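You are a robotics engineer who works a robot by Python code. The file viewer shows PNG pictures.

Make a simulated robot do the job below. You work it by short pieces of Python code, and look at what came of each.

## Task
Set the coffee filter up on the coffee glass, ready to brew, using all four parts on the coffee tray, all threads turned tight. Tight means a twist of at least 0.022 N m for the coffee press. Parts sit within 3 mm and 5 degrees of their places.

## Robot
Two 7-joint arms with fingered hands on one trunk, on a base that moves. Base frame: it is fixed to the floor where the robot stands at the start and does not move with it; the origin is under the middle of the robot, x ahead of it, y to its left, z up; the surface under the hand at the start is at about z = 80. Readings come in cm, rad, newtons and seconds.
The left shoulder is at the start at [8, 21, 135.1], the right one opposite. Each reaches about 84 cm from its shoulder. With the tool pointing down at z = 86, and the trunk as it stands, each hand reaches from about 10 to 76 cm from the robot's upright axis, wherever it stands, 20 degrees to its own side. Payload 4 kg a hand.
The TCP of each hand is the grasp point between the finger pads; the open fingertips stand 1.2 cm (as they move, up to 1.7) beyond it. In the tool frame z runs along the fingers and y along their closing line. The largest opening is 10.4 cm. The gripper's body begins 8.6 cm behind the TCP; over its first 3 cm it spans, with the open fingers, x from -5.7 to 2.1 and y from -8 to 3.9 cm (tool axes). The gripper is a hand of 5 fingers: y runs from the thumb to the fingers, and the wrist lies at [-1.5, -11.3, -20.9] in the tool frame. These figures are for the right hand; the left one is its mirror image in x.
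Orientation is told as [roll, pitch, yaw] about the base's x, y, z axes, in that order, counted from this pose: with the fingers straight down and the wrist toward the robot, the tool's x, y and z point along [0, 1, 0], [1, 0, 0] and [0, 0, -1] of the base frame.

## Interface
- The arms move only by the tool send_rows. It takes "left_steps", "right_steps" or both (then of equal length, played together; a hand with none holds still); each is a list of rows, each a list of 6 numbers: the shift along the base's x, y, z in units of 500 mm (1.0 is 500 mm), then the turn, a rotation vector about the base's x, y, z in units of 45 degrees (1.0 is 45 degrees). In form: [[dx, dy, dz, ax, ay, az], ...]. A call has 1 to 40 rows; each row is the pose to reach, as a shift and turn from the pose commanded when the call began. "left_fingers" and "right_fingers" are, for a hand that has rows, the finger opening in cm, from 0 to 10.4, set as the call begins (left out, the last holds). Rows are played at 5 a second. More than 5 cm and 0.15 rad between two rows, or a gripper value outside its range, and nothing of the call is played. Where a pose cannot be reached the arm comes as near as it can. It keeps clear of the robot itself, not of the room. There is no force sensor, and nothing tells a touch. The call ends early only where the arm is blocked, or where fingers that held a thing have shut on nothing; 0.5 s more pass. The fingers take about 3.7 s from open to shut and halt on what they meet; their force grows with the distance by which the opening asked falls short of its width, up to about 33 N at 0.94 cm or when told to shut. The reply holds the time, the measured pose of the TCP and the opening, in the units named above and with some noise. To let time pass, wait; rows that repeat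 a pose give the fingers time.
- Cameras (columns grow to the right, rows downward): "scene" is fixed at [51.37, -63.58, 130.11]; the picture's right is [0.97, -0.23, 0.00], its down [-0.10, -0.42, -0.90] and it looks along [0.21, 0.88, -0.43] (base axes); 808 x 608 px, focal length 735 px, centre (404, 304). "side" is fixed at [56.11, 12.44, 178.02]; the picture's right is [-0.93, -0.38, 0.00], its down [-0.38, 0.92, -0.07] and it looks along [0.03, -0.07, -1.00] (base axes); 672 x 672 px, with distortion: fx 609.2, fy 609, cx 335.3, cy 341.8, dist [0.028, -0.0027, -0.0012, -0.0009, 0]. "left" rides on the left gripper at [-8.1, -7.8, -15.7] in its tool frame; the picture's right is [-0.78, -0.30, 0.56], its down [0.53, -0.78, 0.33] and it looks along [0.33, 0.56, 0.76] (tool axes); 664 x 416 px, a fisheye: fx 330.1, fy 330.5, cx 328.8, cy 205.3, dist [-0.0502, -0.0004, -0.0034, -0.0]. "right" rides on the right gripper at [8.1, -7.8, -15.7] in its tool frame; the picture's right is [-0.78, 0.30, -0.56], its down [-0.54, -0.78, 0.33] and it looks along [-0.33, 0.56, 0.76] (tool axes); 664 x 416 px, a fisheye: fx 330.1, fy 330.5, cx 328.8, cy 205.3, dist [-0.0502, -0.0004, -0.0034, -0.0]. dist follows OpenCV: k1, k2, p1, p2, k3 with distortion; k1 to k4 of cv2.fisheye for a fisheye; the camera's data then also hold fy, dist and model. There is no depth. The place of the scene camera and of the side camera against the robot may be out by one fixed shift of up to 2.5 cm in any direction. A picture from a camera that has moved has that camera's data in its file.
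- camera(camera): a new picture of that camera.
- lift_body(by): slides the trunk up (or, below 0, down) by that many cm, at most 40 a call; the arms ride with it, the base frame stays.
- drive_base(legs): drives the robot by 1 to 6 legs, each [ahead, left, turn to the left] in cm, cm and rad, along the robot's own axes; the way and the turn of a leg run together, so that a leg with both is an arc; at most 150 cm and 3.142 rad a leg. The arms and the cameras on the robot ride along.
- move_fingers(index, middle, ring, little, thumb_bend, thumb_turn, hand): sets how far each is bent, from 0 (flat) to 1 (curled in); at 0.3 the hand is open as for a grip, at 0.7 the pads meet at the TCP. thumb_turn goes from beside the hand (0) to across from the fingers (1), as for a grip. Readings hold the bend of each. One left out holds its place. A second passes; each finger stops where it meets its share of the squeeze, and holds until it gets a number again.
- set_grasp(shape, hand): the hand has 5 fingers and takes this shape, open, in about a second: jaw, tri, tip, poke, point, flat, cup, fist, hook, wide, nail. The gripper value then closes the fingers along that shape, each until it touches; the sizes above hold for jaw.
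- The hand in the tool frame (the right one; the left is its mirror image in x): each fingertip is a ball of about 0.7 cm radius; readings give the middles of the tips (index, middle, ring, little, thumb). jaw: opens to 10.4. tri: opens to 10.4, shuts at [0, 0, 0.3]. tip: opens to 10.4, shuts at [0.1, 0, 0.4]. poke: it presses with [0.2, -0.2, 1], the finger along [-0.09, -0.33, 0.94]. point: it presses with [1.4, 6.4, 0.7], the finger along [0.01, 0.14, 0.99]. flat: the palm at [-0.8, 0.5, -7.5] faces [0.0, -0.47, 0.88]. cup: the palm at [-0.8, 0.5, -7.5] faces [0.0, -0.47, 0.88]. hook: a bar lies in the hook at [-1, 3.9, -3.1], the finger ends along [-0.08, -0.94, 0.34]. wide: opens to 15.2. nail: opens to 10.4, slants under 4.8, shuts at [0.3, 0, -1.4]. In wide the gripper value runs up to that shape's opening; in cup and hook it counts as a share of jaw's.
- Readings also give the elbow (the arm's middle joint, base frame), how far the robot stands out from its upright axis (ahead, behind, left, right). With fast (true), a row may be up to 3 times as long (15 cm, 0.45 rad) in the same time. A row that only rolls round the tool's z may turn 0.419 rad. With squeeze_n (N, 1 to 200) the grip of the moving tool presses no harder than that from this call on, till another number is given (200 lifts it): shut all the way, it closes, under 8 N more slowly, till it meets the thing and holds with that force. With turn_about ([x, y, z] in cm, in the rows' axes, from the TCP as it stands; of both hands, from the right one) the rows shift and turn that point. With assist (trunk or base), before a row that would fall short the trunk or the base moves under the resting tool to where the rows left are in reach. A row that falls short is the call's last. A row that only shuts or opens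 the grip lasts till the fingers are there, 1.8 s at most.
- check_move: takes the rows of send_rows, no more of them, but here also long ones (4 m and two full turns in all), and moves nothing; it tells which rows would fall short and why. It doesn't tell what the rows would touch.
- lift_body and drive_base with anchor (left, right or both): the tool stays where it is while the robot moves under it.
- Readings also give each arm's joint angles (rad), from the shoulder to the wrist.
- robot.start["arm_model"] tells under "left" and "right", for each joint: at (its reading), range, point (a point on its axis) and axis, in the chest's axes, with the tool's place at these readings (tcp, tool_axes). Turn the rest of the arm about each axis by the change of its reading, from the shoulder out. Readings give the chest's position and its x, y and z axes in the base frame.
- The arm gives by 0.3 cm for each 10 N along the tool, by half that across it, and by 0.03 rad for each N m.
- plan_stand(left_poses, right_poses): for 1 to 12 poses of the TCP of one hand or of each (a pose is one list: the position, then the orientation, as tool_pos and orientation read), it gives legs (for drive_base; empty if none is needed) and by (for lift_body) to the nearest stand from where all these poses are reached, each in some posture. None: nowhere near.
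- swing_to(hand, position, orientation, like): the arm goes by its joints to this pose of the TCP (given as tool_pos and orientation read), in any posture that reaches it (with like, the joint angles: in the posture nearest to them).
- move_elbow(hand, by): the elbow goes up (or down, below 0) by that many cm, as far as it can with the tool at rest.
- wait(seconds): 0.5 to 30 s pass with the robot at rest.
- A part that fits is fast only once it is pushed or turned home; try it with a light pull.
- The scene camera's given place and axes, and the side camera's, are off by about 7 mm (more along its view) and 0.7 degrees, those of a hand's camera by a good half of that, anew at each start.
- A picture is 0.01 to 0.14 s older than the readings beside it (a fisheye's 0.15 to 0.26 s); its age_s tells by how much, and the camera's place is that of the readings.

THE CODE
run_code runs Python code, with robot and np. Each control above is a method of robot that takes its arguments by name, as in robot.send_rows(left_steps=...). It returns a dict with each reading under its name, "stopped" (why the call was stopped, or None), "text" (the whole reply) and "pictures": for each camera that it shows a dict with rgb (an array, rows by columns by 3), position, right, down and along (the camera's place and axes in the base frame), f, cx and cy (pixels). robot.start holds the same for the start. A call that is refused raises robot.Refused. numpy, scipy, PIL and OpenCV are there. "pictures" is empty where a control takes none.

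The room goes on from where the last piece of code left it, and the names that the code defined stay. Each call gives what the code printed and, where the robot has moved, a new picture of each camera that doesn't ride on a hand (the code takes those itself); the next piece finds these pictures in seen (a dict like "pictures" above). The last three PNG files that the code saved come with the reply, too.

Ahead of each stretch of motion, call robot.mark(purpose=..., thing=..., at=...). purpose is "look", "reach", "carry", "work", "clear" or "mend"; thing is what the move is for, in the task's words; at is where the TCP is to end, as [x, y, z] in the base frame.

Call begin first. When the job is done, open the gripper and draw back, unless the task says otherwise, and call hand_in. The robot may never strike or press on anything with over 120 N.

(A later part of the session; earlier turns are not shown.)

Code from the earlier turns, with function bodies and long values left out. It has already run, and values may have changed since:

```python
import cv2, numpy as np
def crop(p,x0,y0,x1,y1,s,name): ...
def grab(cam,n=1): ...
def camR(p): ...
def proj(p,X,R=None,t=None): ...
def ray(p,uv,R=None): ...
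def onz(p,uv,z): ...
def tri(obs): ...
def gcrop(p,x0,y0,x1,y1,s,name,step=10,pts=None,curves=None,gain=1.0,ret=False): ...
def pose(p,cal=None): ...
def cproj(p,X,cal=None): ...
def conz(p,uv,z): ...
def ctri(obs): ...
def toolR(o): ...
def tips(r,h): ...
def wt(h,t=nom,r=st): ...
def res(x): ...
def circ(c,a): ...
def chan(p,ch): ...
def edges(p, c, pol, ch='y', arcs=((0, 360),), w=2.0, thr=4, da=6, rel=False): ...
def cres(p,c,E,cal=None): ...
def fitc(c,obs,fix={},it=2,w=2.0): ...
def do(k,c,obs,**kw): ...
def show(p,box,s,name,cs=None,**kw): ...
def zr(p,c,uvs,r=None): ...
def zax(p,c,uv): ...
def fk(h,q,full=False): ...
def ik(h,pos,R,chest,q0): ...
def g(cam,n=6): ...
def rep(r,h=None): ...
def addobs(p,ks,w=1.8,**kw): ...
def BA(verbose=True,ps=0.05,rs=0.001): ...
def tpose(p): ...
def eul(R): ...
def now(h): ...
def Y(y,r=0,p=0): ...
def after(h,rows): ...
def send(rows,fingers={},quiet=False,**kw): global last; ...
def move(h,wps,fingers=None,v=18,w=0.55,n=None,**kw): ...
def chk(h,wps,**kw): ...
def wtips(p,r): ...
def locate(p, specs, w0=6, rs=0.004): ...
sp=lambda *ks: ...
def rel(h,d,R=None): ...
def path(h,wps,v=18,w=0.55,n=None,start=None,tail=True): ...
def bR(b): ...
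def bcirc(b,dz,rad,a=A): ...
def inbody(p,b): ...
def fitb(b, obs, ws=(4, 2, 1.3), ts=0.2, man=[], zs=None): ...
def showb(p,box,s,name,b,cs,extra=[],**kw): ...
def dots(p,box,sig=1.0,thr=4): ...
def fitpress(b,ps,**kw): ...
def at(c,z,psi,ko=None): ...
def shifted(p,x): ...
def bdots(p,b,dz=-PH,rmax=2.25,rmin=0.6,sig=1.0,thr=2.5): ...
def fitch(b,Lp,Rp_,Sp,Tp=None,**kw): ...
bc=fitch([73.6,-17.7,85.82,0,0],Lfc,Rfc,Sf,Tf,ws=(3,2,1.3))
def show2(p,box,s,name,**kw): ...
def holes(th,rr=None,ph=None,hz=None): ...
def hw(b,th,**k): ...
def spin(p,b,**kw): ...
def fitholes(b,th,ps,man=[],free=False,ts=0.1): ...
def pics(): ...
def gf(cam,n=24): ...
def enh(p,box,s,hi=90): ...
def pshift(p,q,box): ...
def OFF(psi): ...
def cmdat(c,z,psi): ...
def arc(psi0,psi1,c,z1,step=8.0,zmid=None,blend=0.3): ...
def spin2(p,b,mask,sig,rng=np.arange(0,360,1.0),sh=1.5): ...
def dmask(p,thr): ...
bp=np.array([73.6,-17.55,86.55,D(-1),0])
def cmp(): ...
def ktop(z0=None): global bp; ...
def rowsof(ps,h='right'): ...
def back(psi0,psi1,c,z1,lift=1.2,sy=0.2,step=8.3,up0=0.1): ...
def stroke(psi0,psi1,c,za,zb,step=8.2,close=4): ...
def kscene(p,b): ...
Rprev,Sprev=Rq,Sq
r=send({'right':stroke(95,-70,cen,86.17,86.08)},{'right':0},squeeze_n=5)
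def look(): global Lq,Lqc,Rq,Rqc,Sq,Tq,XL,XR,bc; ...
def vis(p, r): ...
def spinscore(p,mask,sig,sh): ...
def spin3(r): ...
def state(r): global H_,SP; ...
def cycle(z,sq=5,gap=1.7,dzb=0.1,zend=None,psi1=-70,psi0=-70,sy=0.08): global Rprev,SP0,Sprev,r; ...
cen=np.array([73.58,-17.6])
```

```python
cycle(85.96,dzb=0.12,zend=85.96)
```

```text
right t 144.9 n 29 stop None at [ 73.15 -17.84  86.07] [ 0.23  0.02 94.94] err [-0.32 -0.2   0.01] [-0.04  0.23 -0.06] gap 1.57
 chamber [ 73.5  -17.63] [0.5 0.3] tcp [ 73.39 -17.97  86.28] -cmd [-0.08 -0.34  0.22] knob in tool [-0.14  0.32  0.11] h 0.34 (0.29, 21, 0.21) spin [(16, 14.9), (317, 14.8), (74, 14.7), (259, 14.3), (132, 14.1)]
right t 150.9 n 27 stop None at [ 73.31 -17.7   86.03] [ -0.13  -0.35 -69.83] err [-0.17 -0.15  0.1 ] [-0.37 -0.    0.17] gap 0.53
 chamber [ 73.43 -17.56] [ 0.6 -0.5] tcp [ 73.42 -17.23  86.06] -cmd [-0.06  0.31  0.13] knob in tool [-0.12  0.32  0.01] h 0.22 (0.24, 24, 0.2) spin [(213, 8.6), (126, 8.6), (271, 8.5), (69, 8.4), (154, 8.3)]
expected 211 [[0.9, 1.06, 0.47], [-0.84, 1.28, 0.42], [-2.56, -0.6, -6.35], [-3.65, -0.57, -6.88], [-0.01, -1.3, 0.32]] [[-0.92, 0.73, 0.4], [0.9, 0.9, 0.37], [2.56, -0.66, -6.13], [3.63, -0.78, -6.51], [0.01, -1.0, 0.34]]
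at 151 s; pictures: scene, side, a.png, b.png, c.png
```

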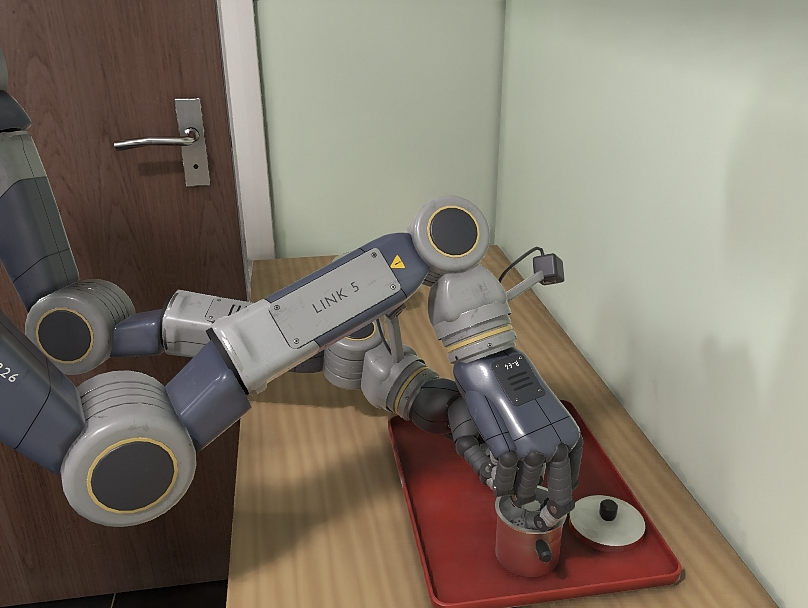

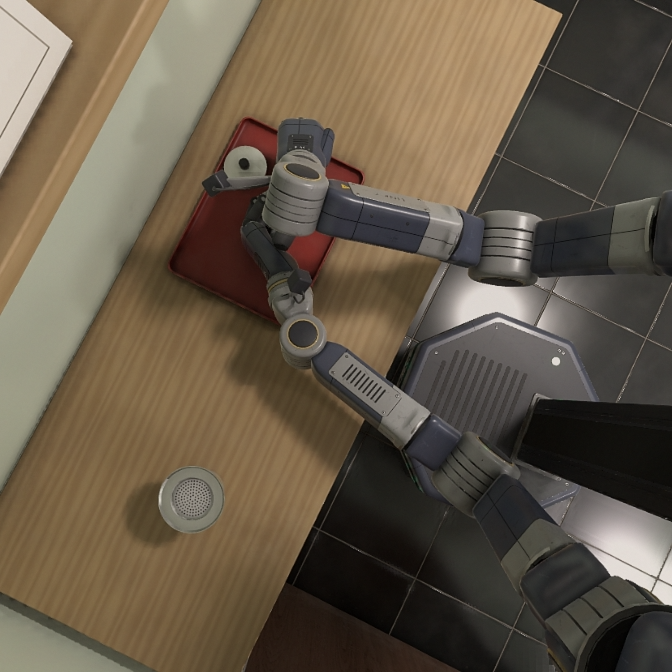

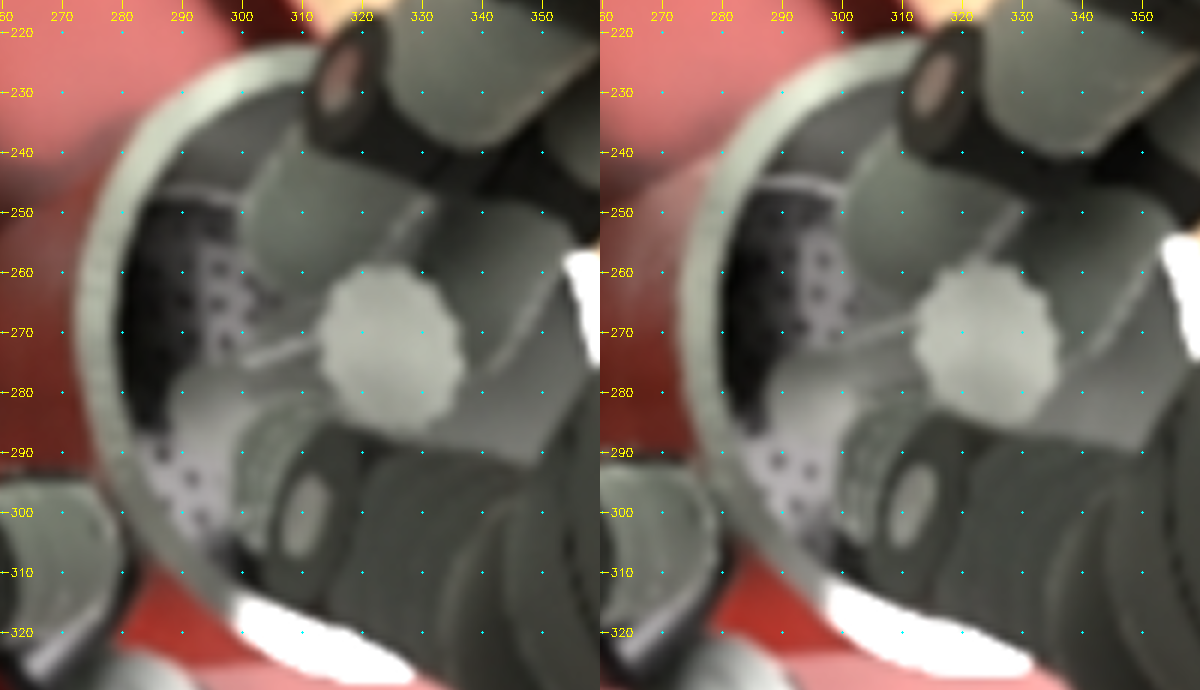

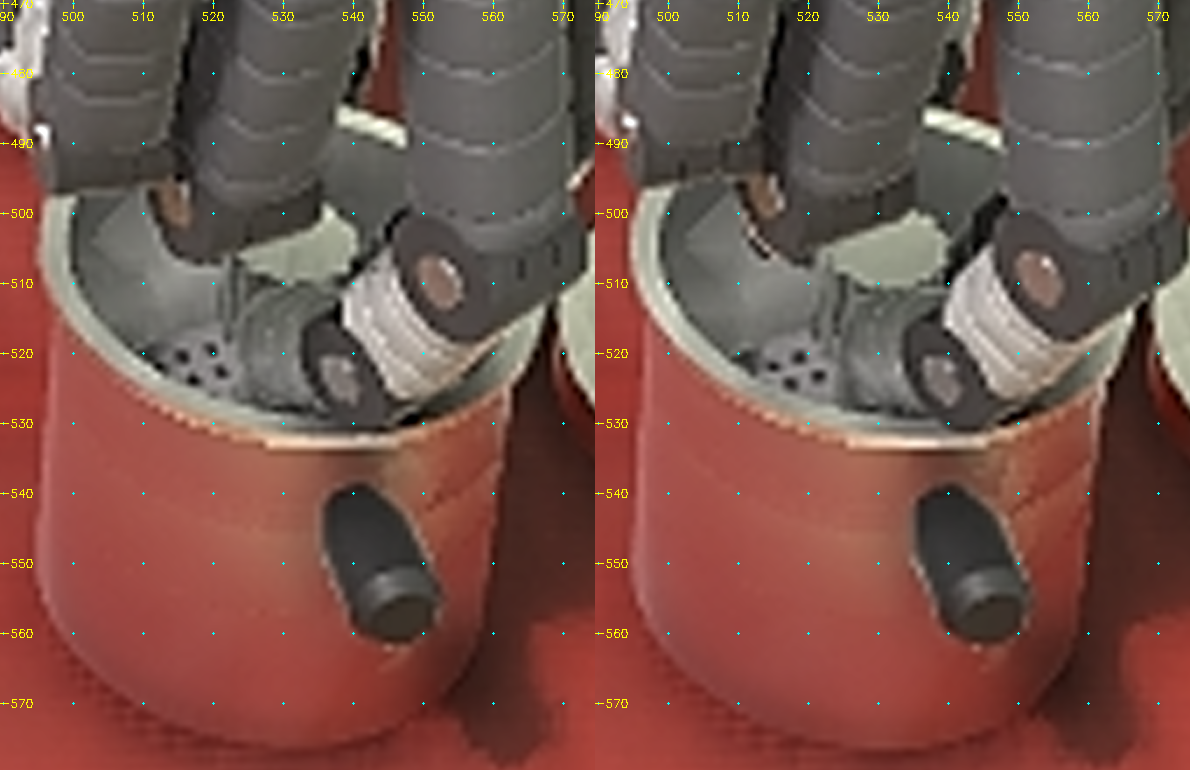

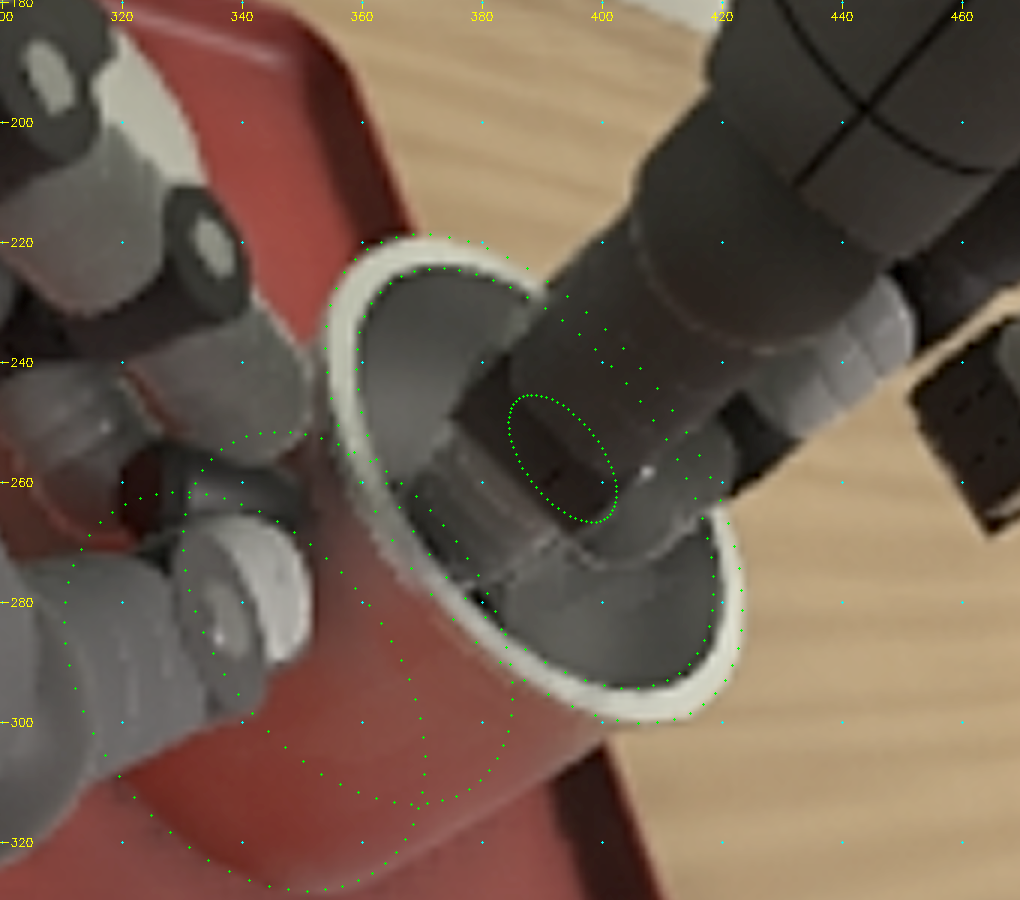

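```python
cen=np.array([73.6,-17.6])
cycle(85.94,dzb=0.12,zend=85.93)
```

```text
right t 157.0 n 29 stop None at [ 73.29 -17.73  86.16] [-0.44 -0.24 95.13] err [-0.13 -0.08  0.12] [ 0.28 -0.42  0.13] gap 1.84
 chamber [ 73.49 -17.53] [-0.  0.] tcp [ 73.49 -17.71  86.16] -cmd [ 0.07 -0.07  0.12] knob in tool [-0.02  0.18  0.1 ] h 0.23 (0.26, 22, 0.21) spin [(214, 13.3), (272, 13.2), (329, 12.9), (155, 12.7), (15, 12.3)]
right t 162.7 n 27 stop None at [ 73.35 -17.6   86.03] [ -0.11  -0.31 -69.78] err [-0.15 -0.05  0.13] [-0.33 -0.01  0.22] gap 0.91
 chamber [ 73.48 -17.58] [ 1.  -0.5] tcp [ 73.47 -17.26  86.02] -cmd [-0.04  0.29  0.12] knob in tool [-0.1   0.31  0.03] h 0.16 (0.23, 23, 0.1) spin [(70, 9.1), (129, 9.0), (13, 8.5), (296, 8.5), (188, 8.4)]
expected 49 [[0.75, 0.96, 0.32], [-0.74, 1.1, 0.46], [-2.51, -0.48, -6.45], [-3.58, -0.61, -6.96], [-0.03, -1.28, 0.31]] [[-0.93, 0.85, 0.42], [0.92, 0.86, 0.46], [2.56, -0.66, -6.13], [3.63, -0.78, -6.51], [-0.01, -1.12, 0.28]]
at 163 s; pictures: scene, side, a.png, b.png, c.png
```

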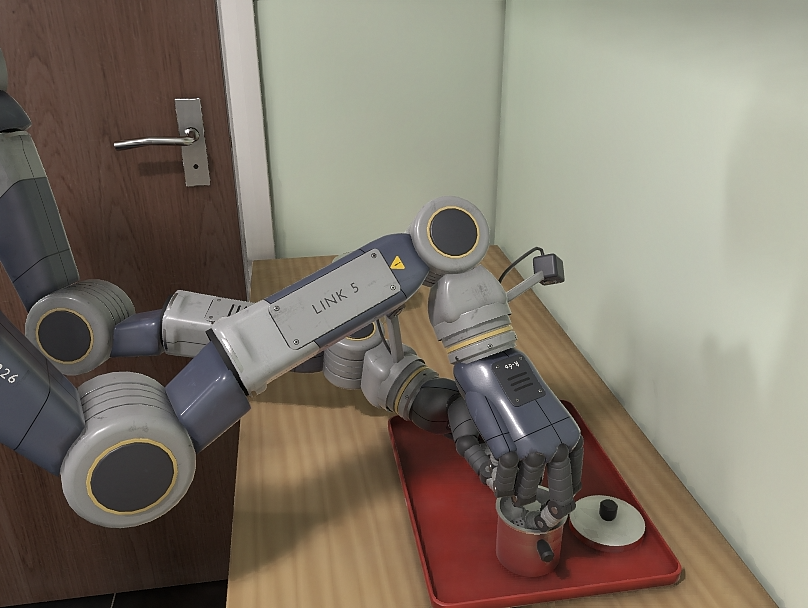

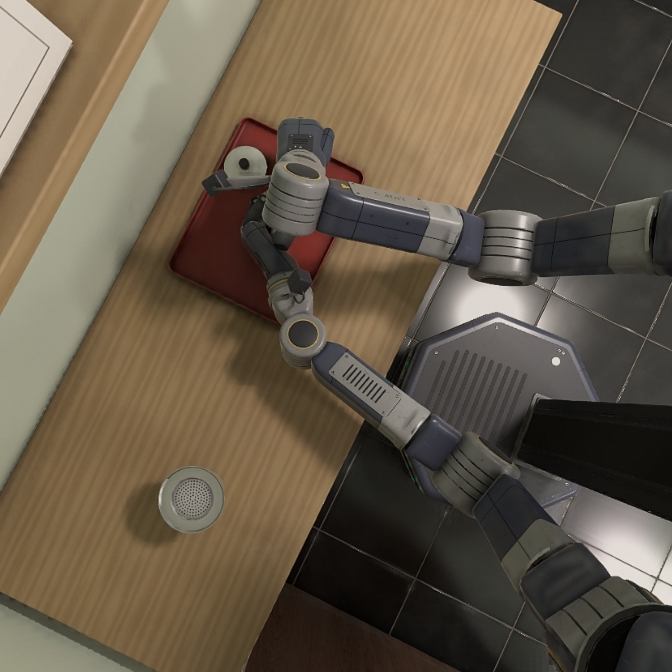

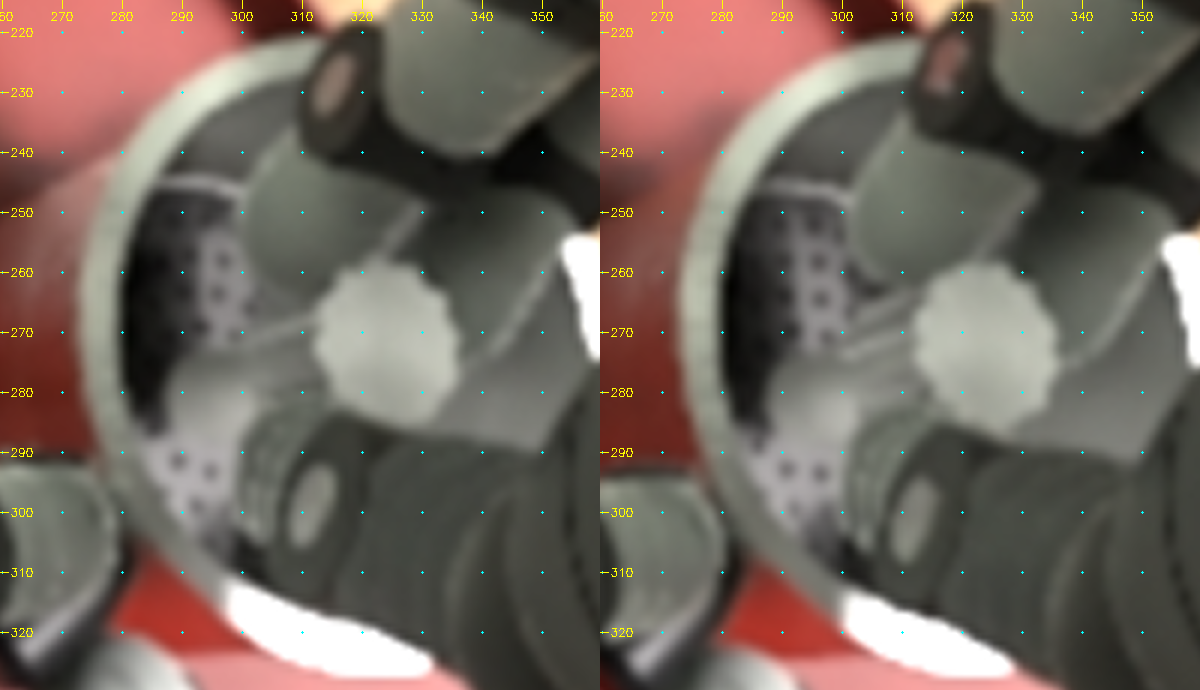

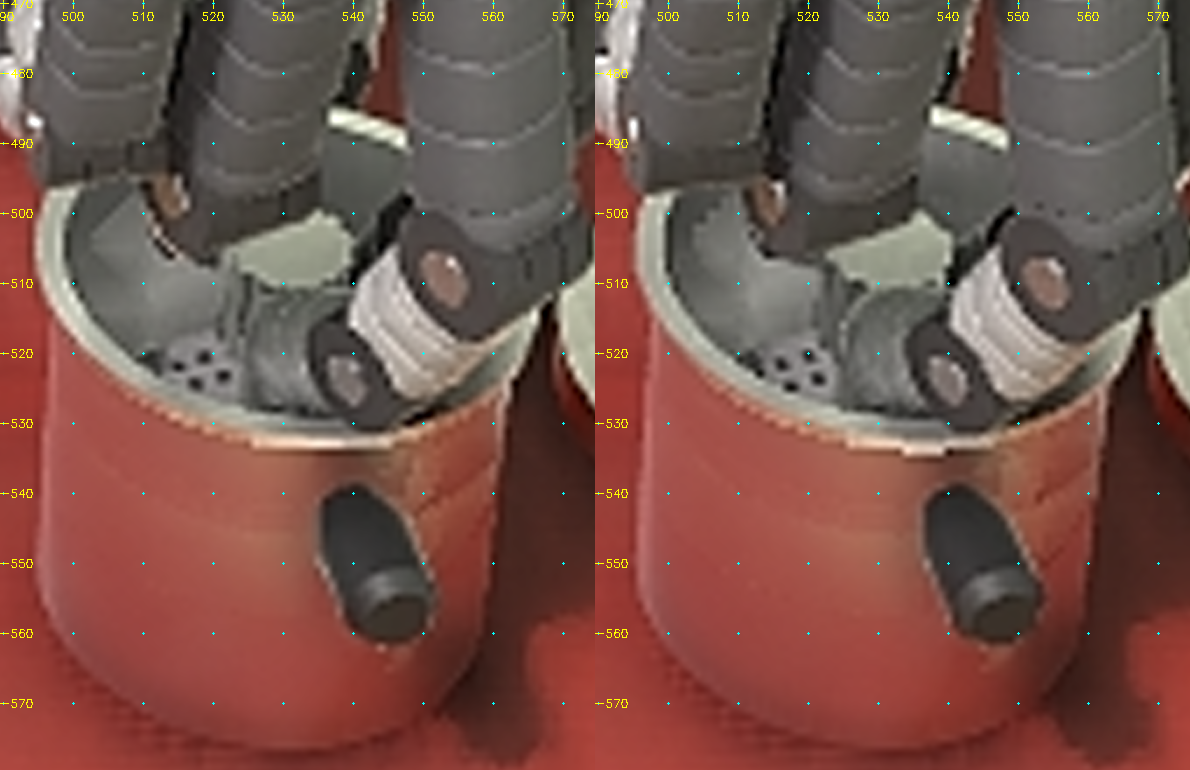

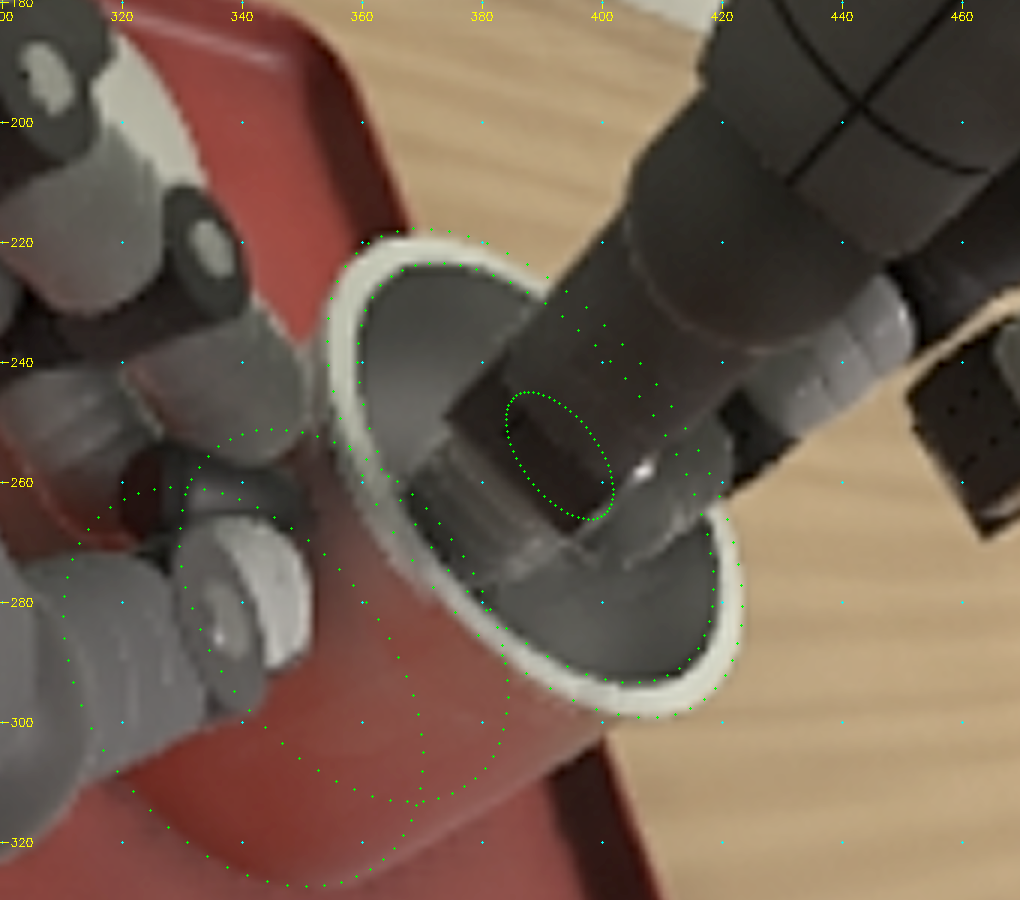

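```python
cycle(85.92,dzb=0.12,zend=85.92,psi1=50)
```

```text
right t 168.9 n 29 stop None at [ 73.46 -17.64  86.14] [ 0.05 -0.39 95.13] err [-0.02  0.01  0.12] [0.39 0.08 0.13] gap 1.66
 chamber [ 73.51 -17.6 ] [0.1 0.4] tcp [ 73.61 -17.74  86.18] -cmd [ 0.13 -0.09  0.16] knob in tool [0.08 0.15 0.17] h 0.18 (0.23, 20, 0.3) spin [(130, 13.4), (73, 13.4), (14, 13.3), (316, 12.9), (189, 12.8)]
right t 172.4 n 12 stop None at [ 73.32 -17.71  85.98] [-0.1   0.13 49.92] err [-0.24  0.06  0.06] [-0.16  0.   -0.08] gap 0.6
 chamber [ 73.26 -17.47] [ 0.6 -0.1] tcp [ 73.52 -17.9   85.97] -cmd [-0.04 -0.13  0.06] knob in tool [ 0.48  0.16 -0.05] h 0.19 (0.26, 6, 0.19) spin [(67, 17.9), (9, 17.5), (125, 17.5), (308, 16.8), (186, 16.6)]
expected 85 [[0.95, 1.19, 0.43], [-0.79, 0.57, 0.35], [-2.53, -0.49, -6.4], [-3.62, -0.61, -6.82], [-0.15, -1.18, 0.33]] [[-0.93, 0.85, 0.42], [0.9, 0.84, 0.54], [2.56, -0.66, -6.13], [3.63, -0.78, -6.51], [-0.01, -1.12, 0.28]]
at 172 s; pictures: scene, side, a.png, b.png, c.png
```

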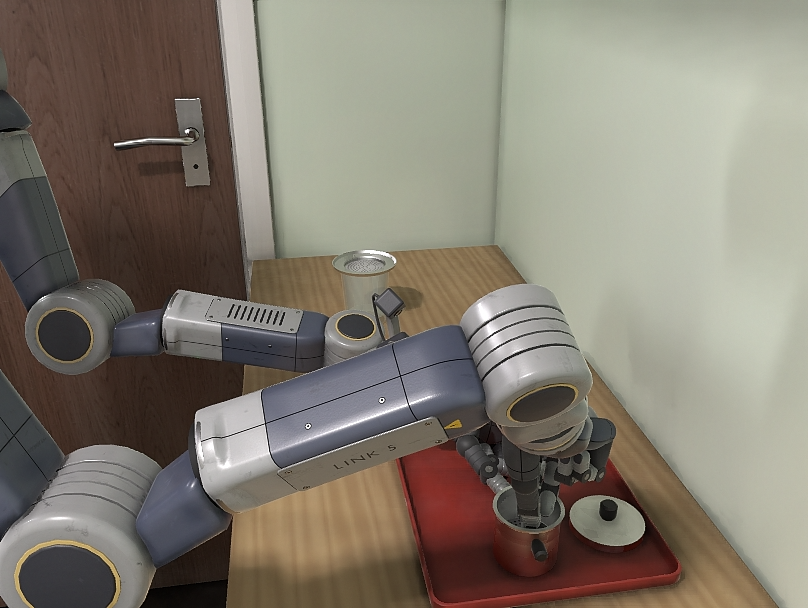

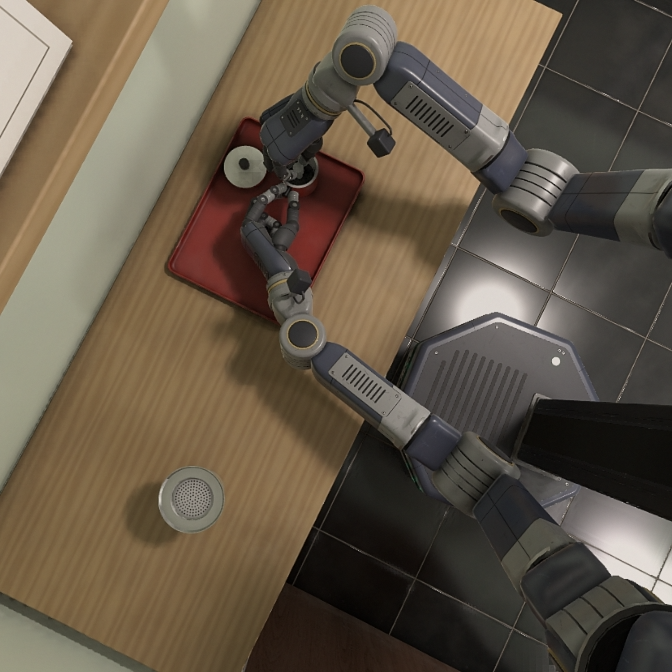

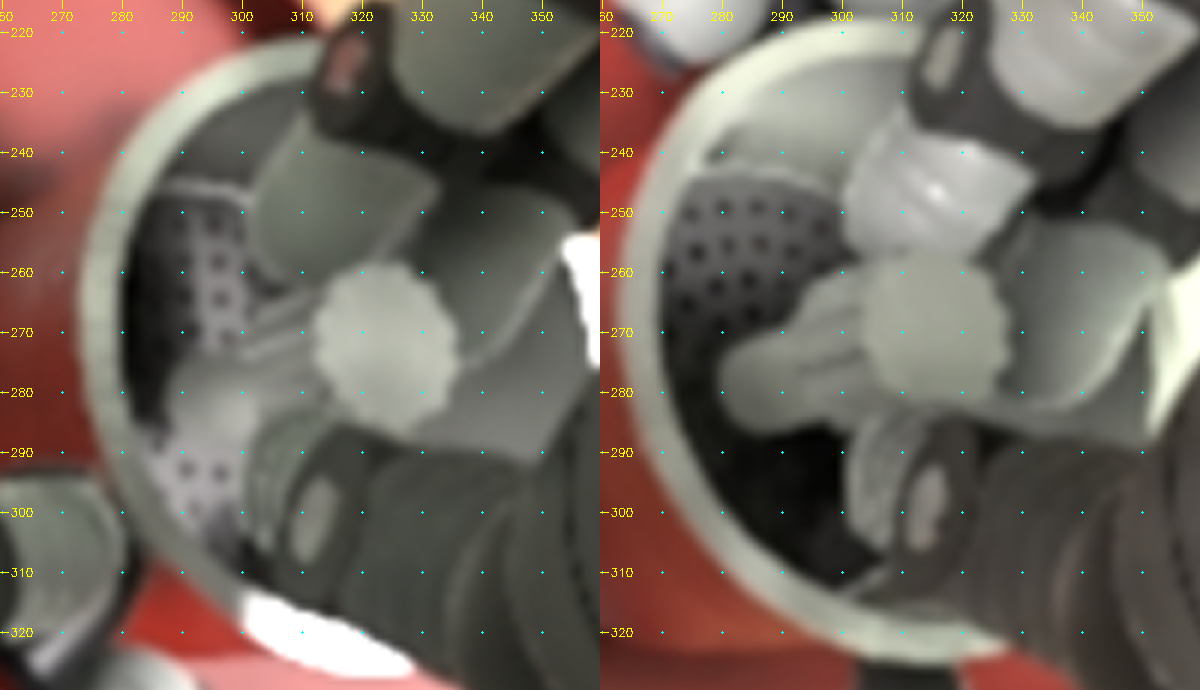

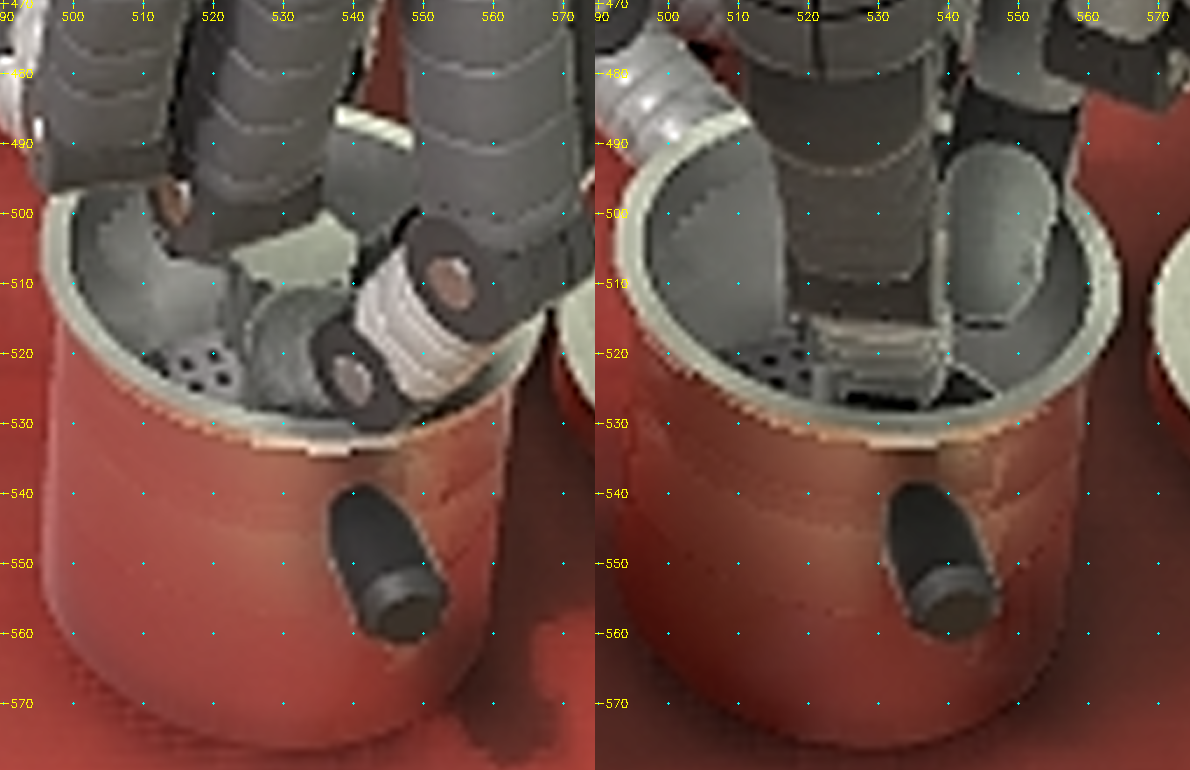

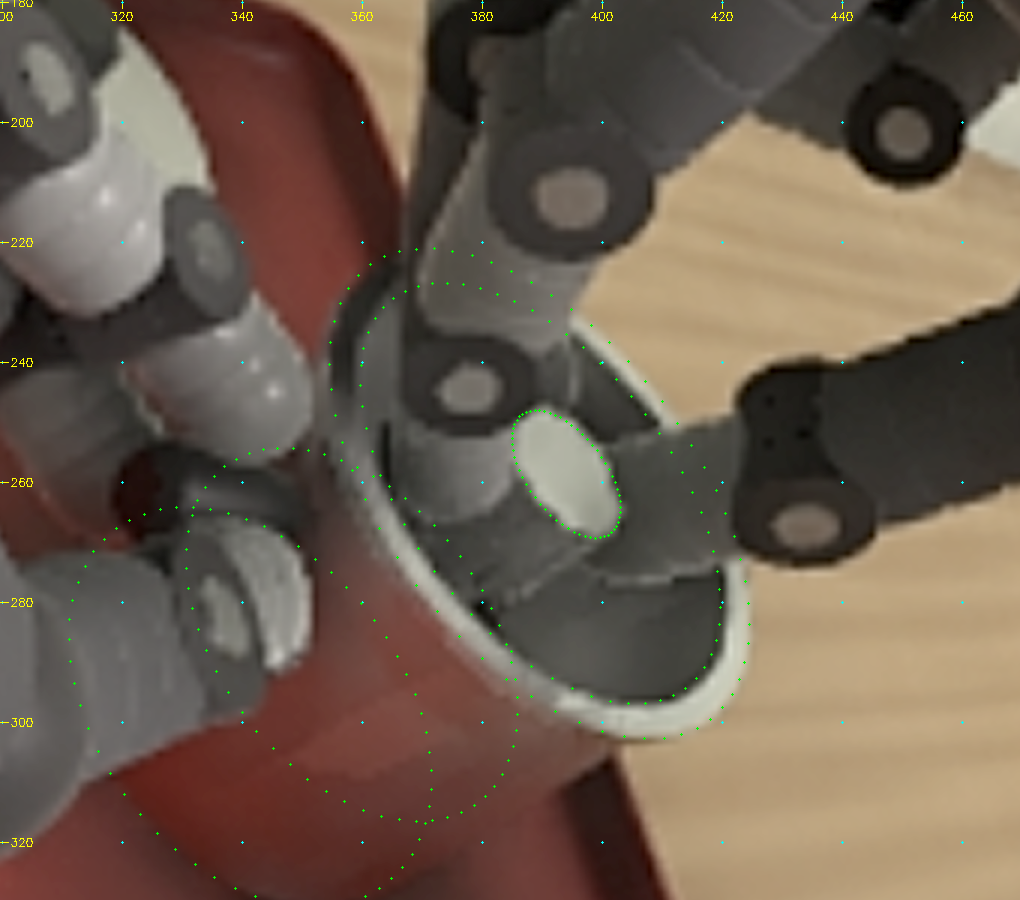

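```python
Lload1,Rload1=Lq,Rq;Rprev,Sprev=Rq,Sq
c=np.array([73.42,-17.55])
robot.mark(purpose='reach',thing='coffee press',at=list(cmdat(c,86.0,15)[0]))
r=send({'right':back(50,15,c,86.02,sy=0.08,lift=0.8,up0=0.2)},{'right':1.75});state(r)
Lfree,Rfree=Lq,Rq;cmp()
BX={'left index':(322,212,350,256),'left PIP':(296,182,322,210),'left thumb':(328,266,354,300)}
for k,bx in BX.items():print(k,pshift(Lfree,Lload1,bx))
```

```text
right t 175.4 n 13 stop None at [ 73.32 -17.68  86.06] [ 0.05 -0.51 15.16] err [-0.07 -0.01  0.05] [ 0.18 -0.48  0.16] gap 1.68
 chamber [ 73.54 -17.59] [0.6 1. ] tcp [ 73.21 -17.54  86.16] -cmd [-0.18  0.12  0.15] knob in tool [-0.14  0.31  0.15] h 0.19 (0.21, 36, 0.15) spin [(185, 9.8), (245, 9.7), (72, 9.4), (102, 9.4), (127, 9.4)]
left index (array([-0.32,  0.61]), 0.64)
left PIP (array([0.46, 0.47]), 0.819)
left thumb (array([-1.44,  0.32]), 0.874)
at 175 s; pictures: scene, side, a.png, b.png, c.png
```

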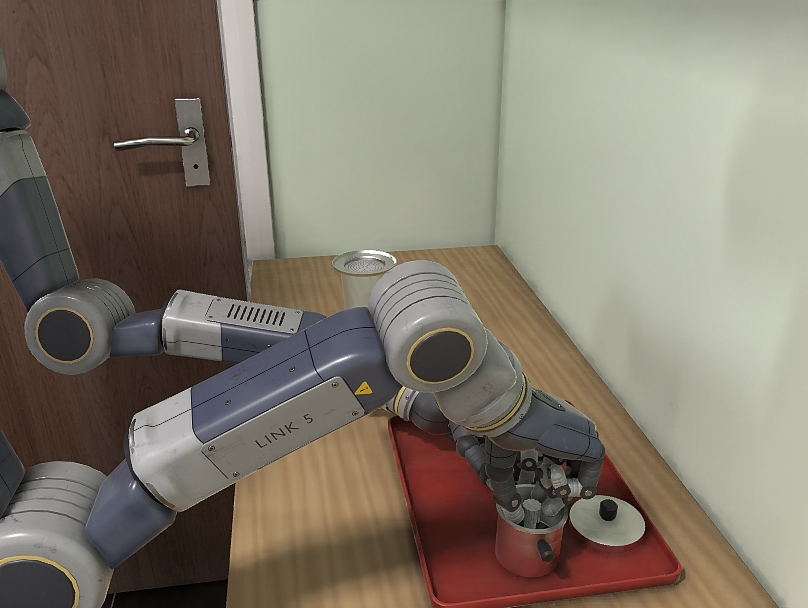

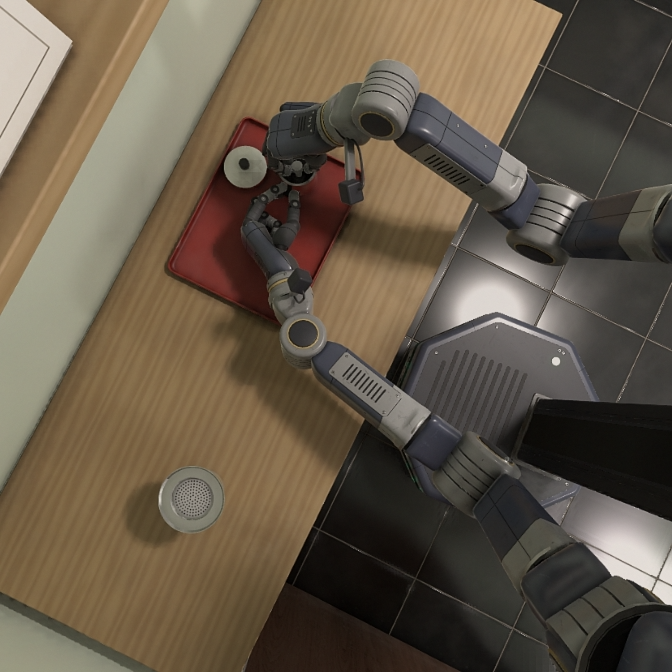

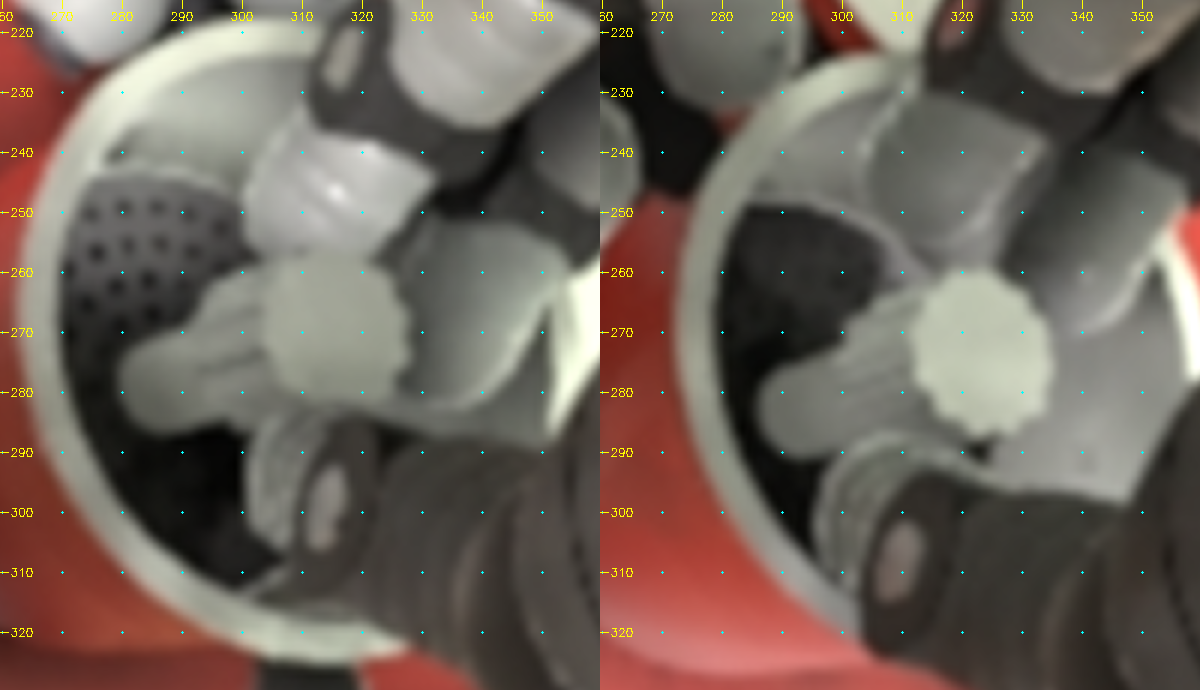

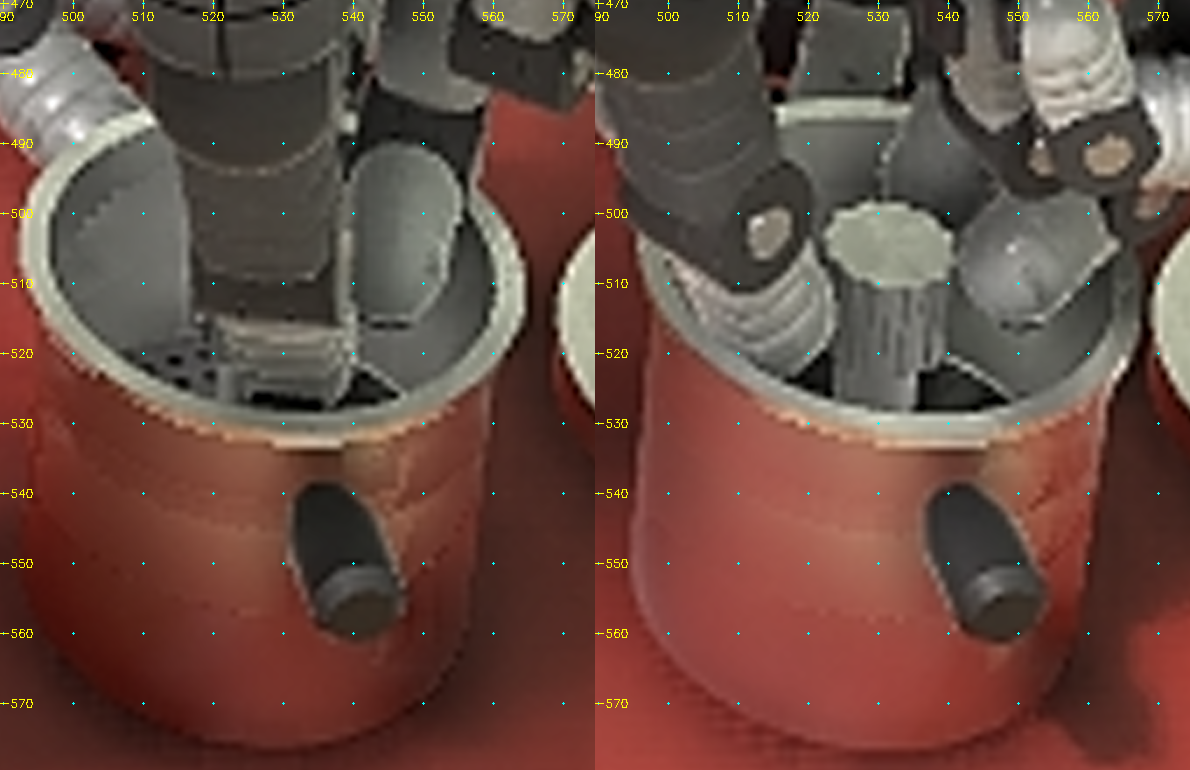

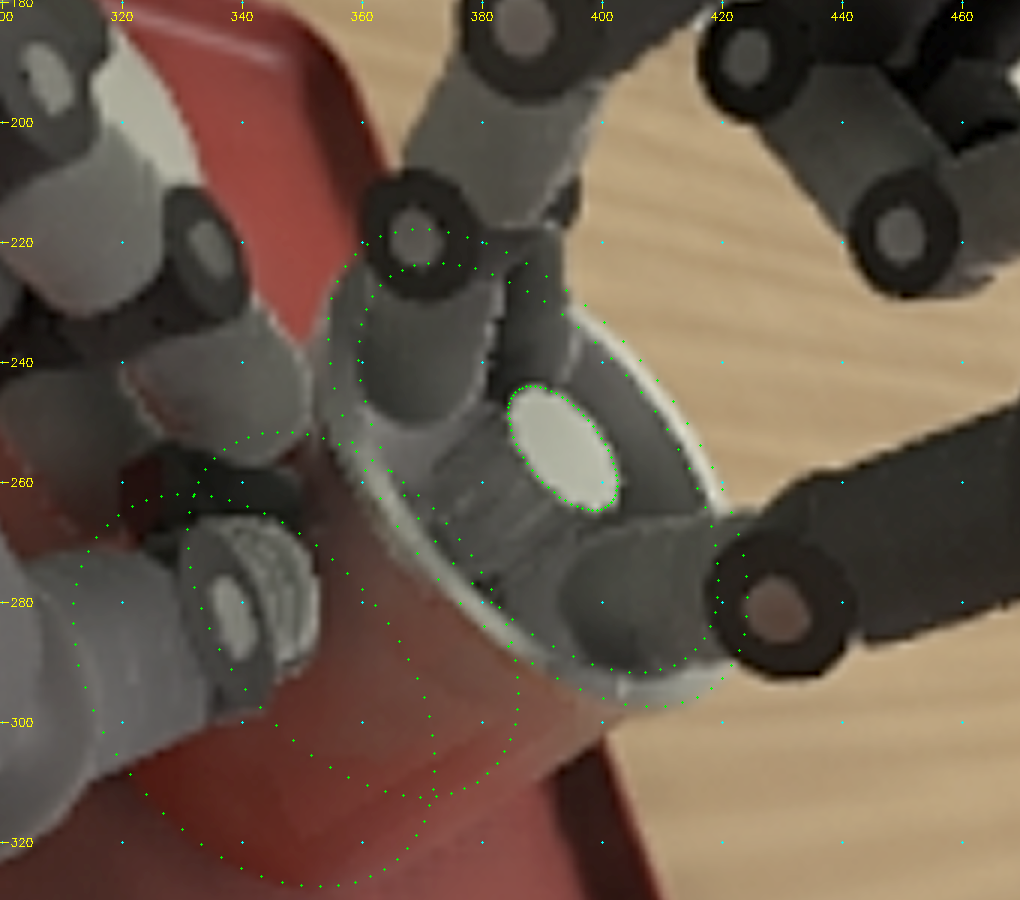

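```python
Rprev,Sprev=Rq,Sq;cen=np.array([73.56,-17.6])
robot.mark(purpose='work',thing='coffee press',at=list(cmdat(cen,85.92,-30)[0]))
r=send({'right':stroke(15,-30,cen,85.92,85.92,step=6)},{'right':0},squeeze_n=12);state(r);rep(r);cmp()
for k,bx in BX.items():print(k,pshift(Lfree,Lq,bx))
```

```text
right t 179.3 n 14 stop None at [ 73.33 -17.41  85.97] [  0.05  -0.23 -29.71] err [-0.07  0.24  0.08] [-0.08 -0.22  0.29] gap 0.64
 chamber [ 73.5  -17.69] [2.  0.5] tcp [ 73.33 -17.11  86.11] -cmd [-0.07  0.54  0.22] knob in tool [-0.43  0.45  0.12] h 0.17 (0.24, 22, 0.3) spin [(291, 8.9), (57, 8.9), (69, 8.9), (11, 8.9), (128, 8.8)]
t 179.3 stopped None
left [73.52, -13.51, 84.65] [-1.257, 0.004, 0.003] gap 0.45 q [-0.623, 0.536, 0.421, 0.92, 1.136, -0.602, -0.094] elbow [33.09, 15.15, 92.54]
  tips [[-0.93, 0.87, 0.38], [0.89, 0.86, 0.53], [2.56, -0.66, -6.13], [3.63, -0.78, -6.51], [0.01, -1.0, 0.2]] [0.68, 0.68, 0.99, 0.99, 0.67, 1.0]
right [73.3, -17.46, 85.91] [0.001, -0.006, -0.516] gap 0.64 q [-0.047, 0.555, -0.117, 1.452, -0.33, -1.477, 0.618] elbow [36.3, -17.93, 92.64]
  tips [[0.91, 0.45, 0.25], [-0.9, 1.22, 0.39], [-2.53, -0.4, -6.56], [-3.71, -0.6, -7.02], [-0.27, -1.03, 0.29]] [0.71, 0.66, 1.0, 1.0, 0.67, 1.0]
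left index (array([-0.2 , -0.95]), 0.942)
left PIP (array([-0.28,  0.03]), 0.953)
left thumb (array([-2.49, -0.53]), 0.781)
at 179 s; pictures: scene, side, a.png, b.png, c.png
```

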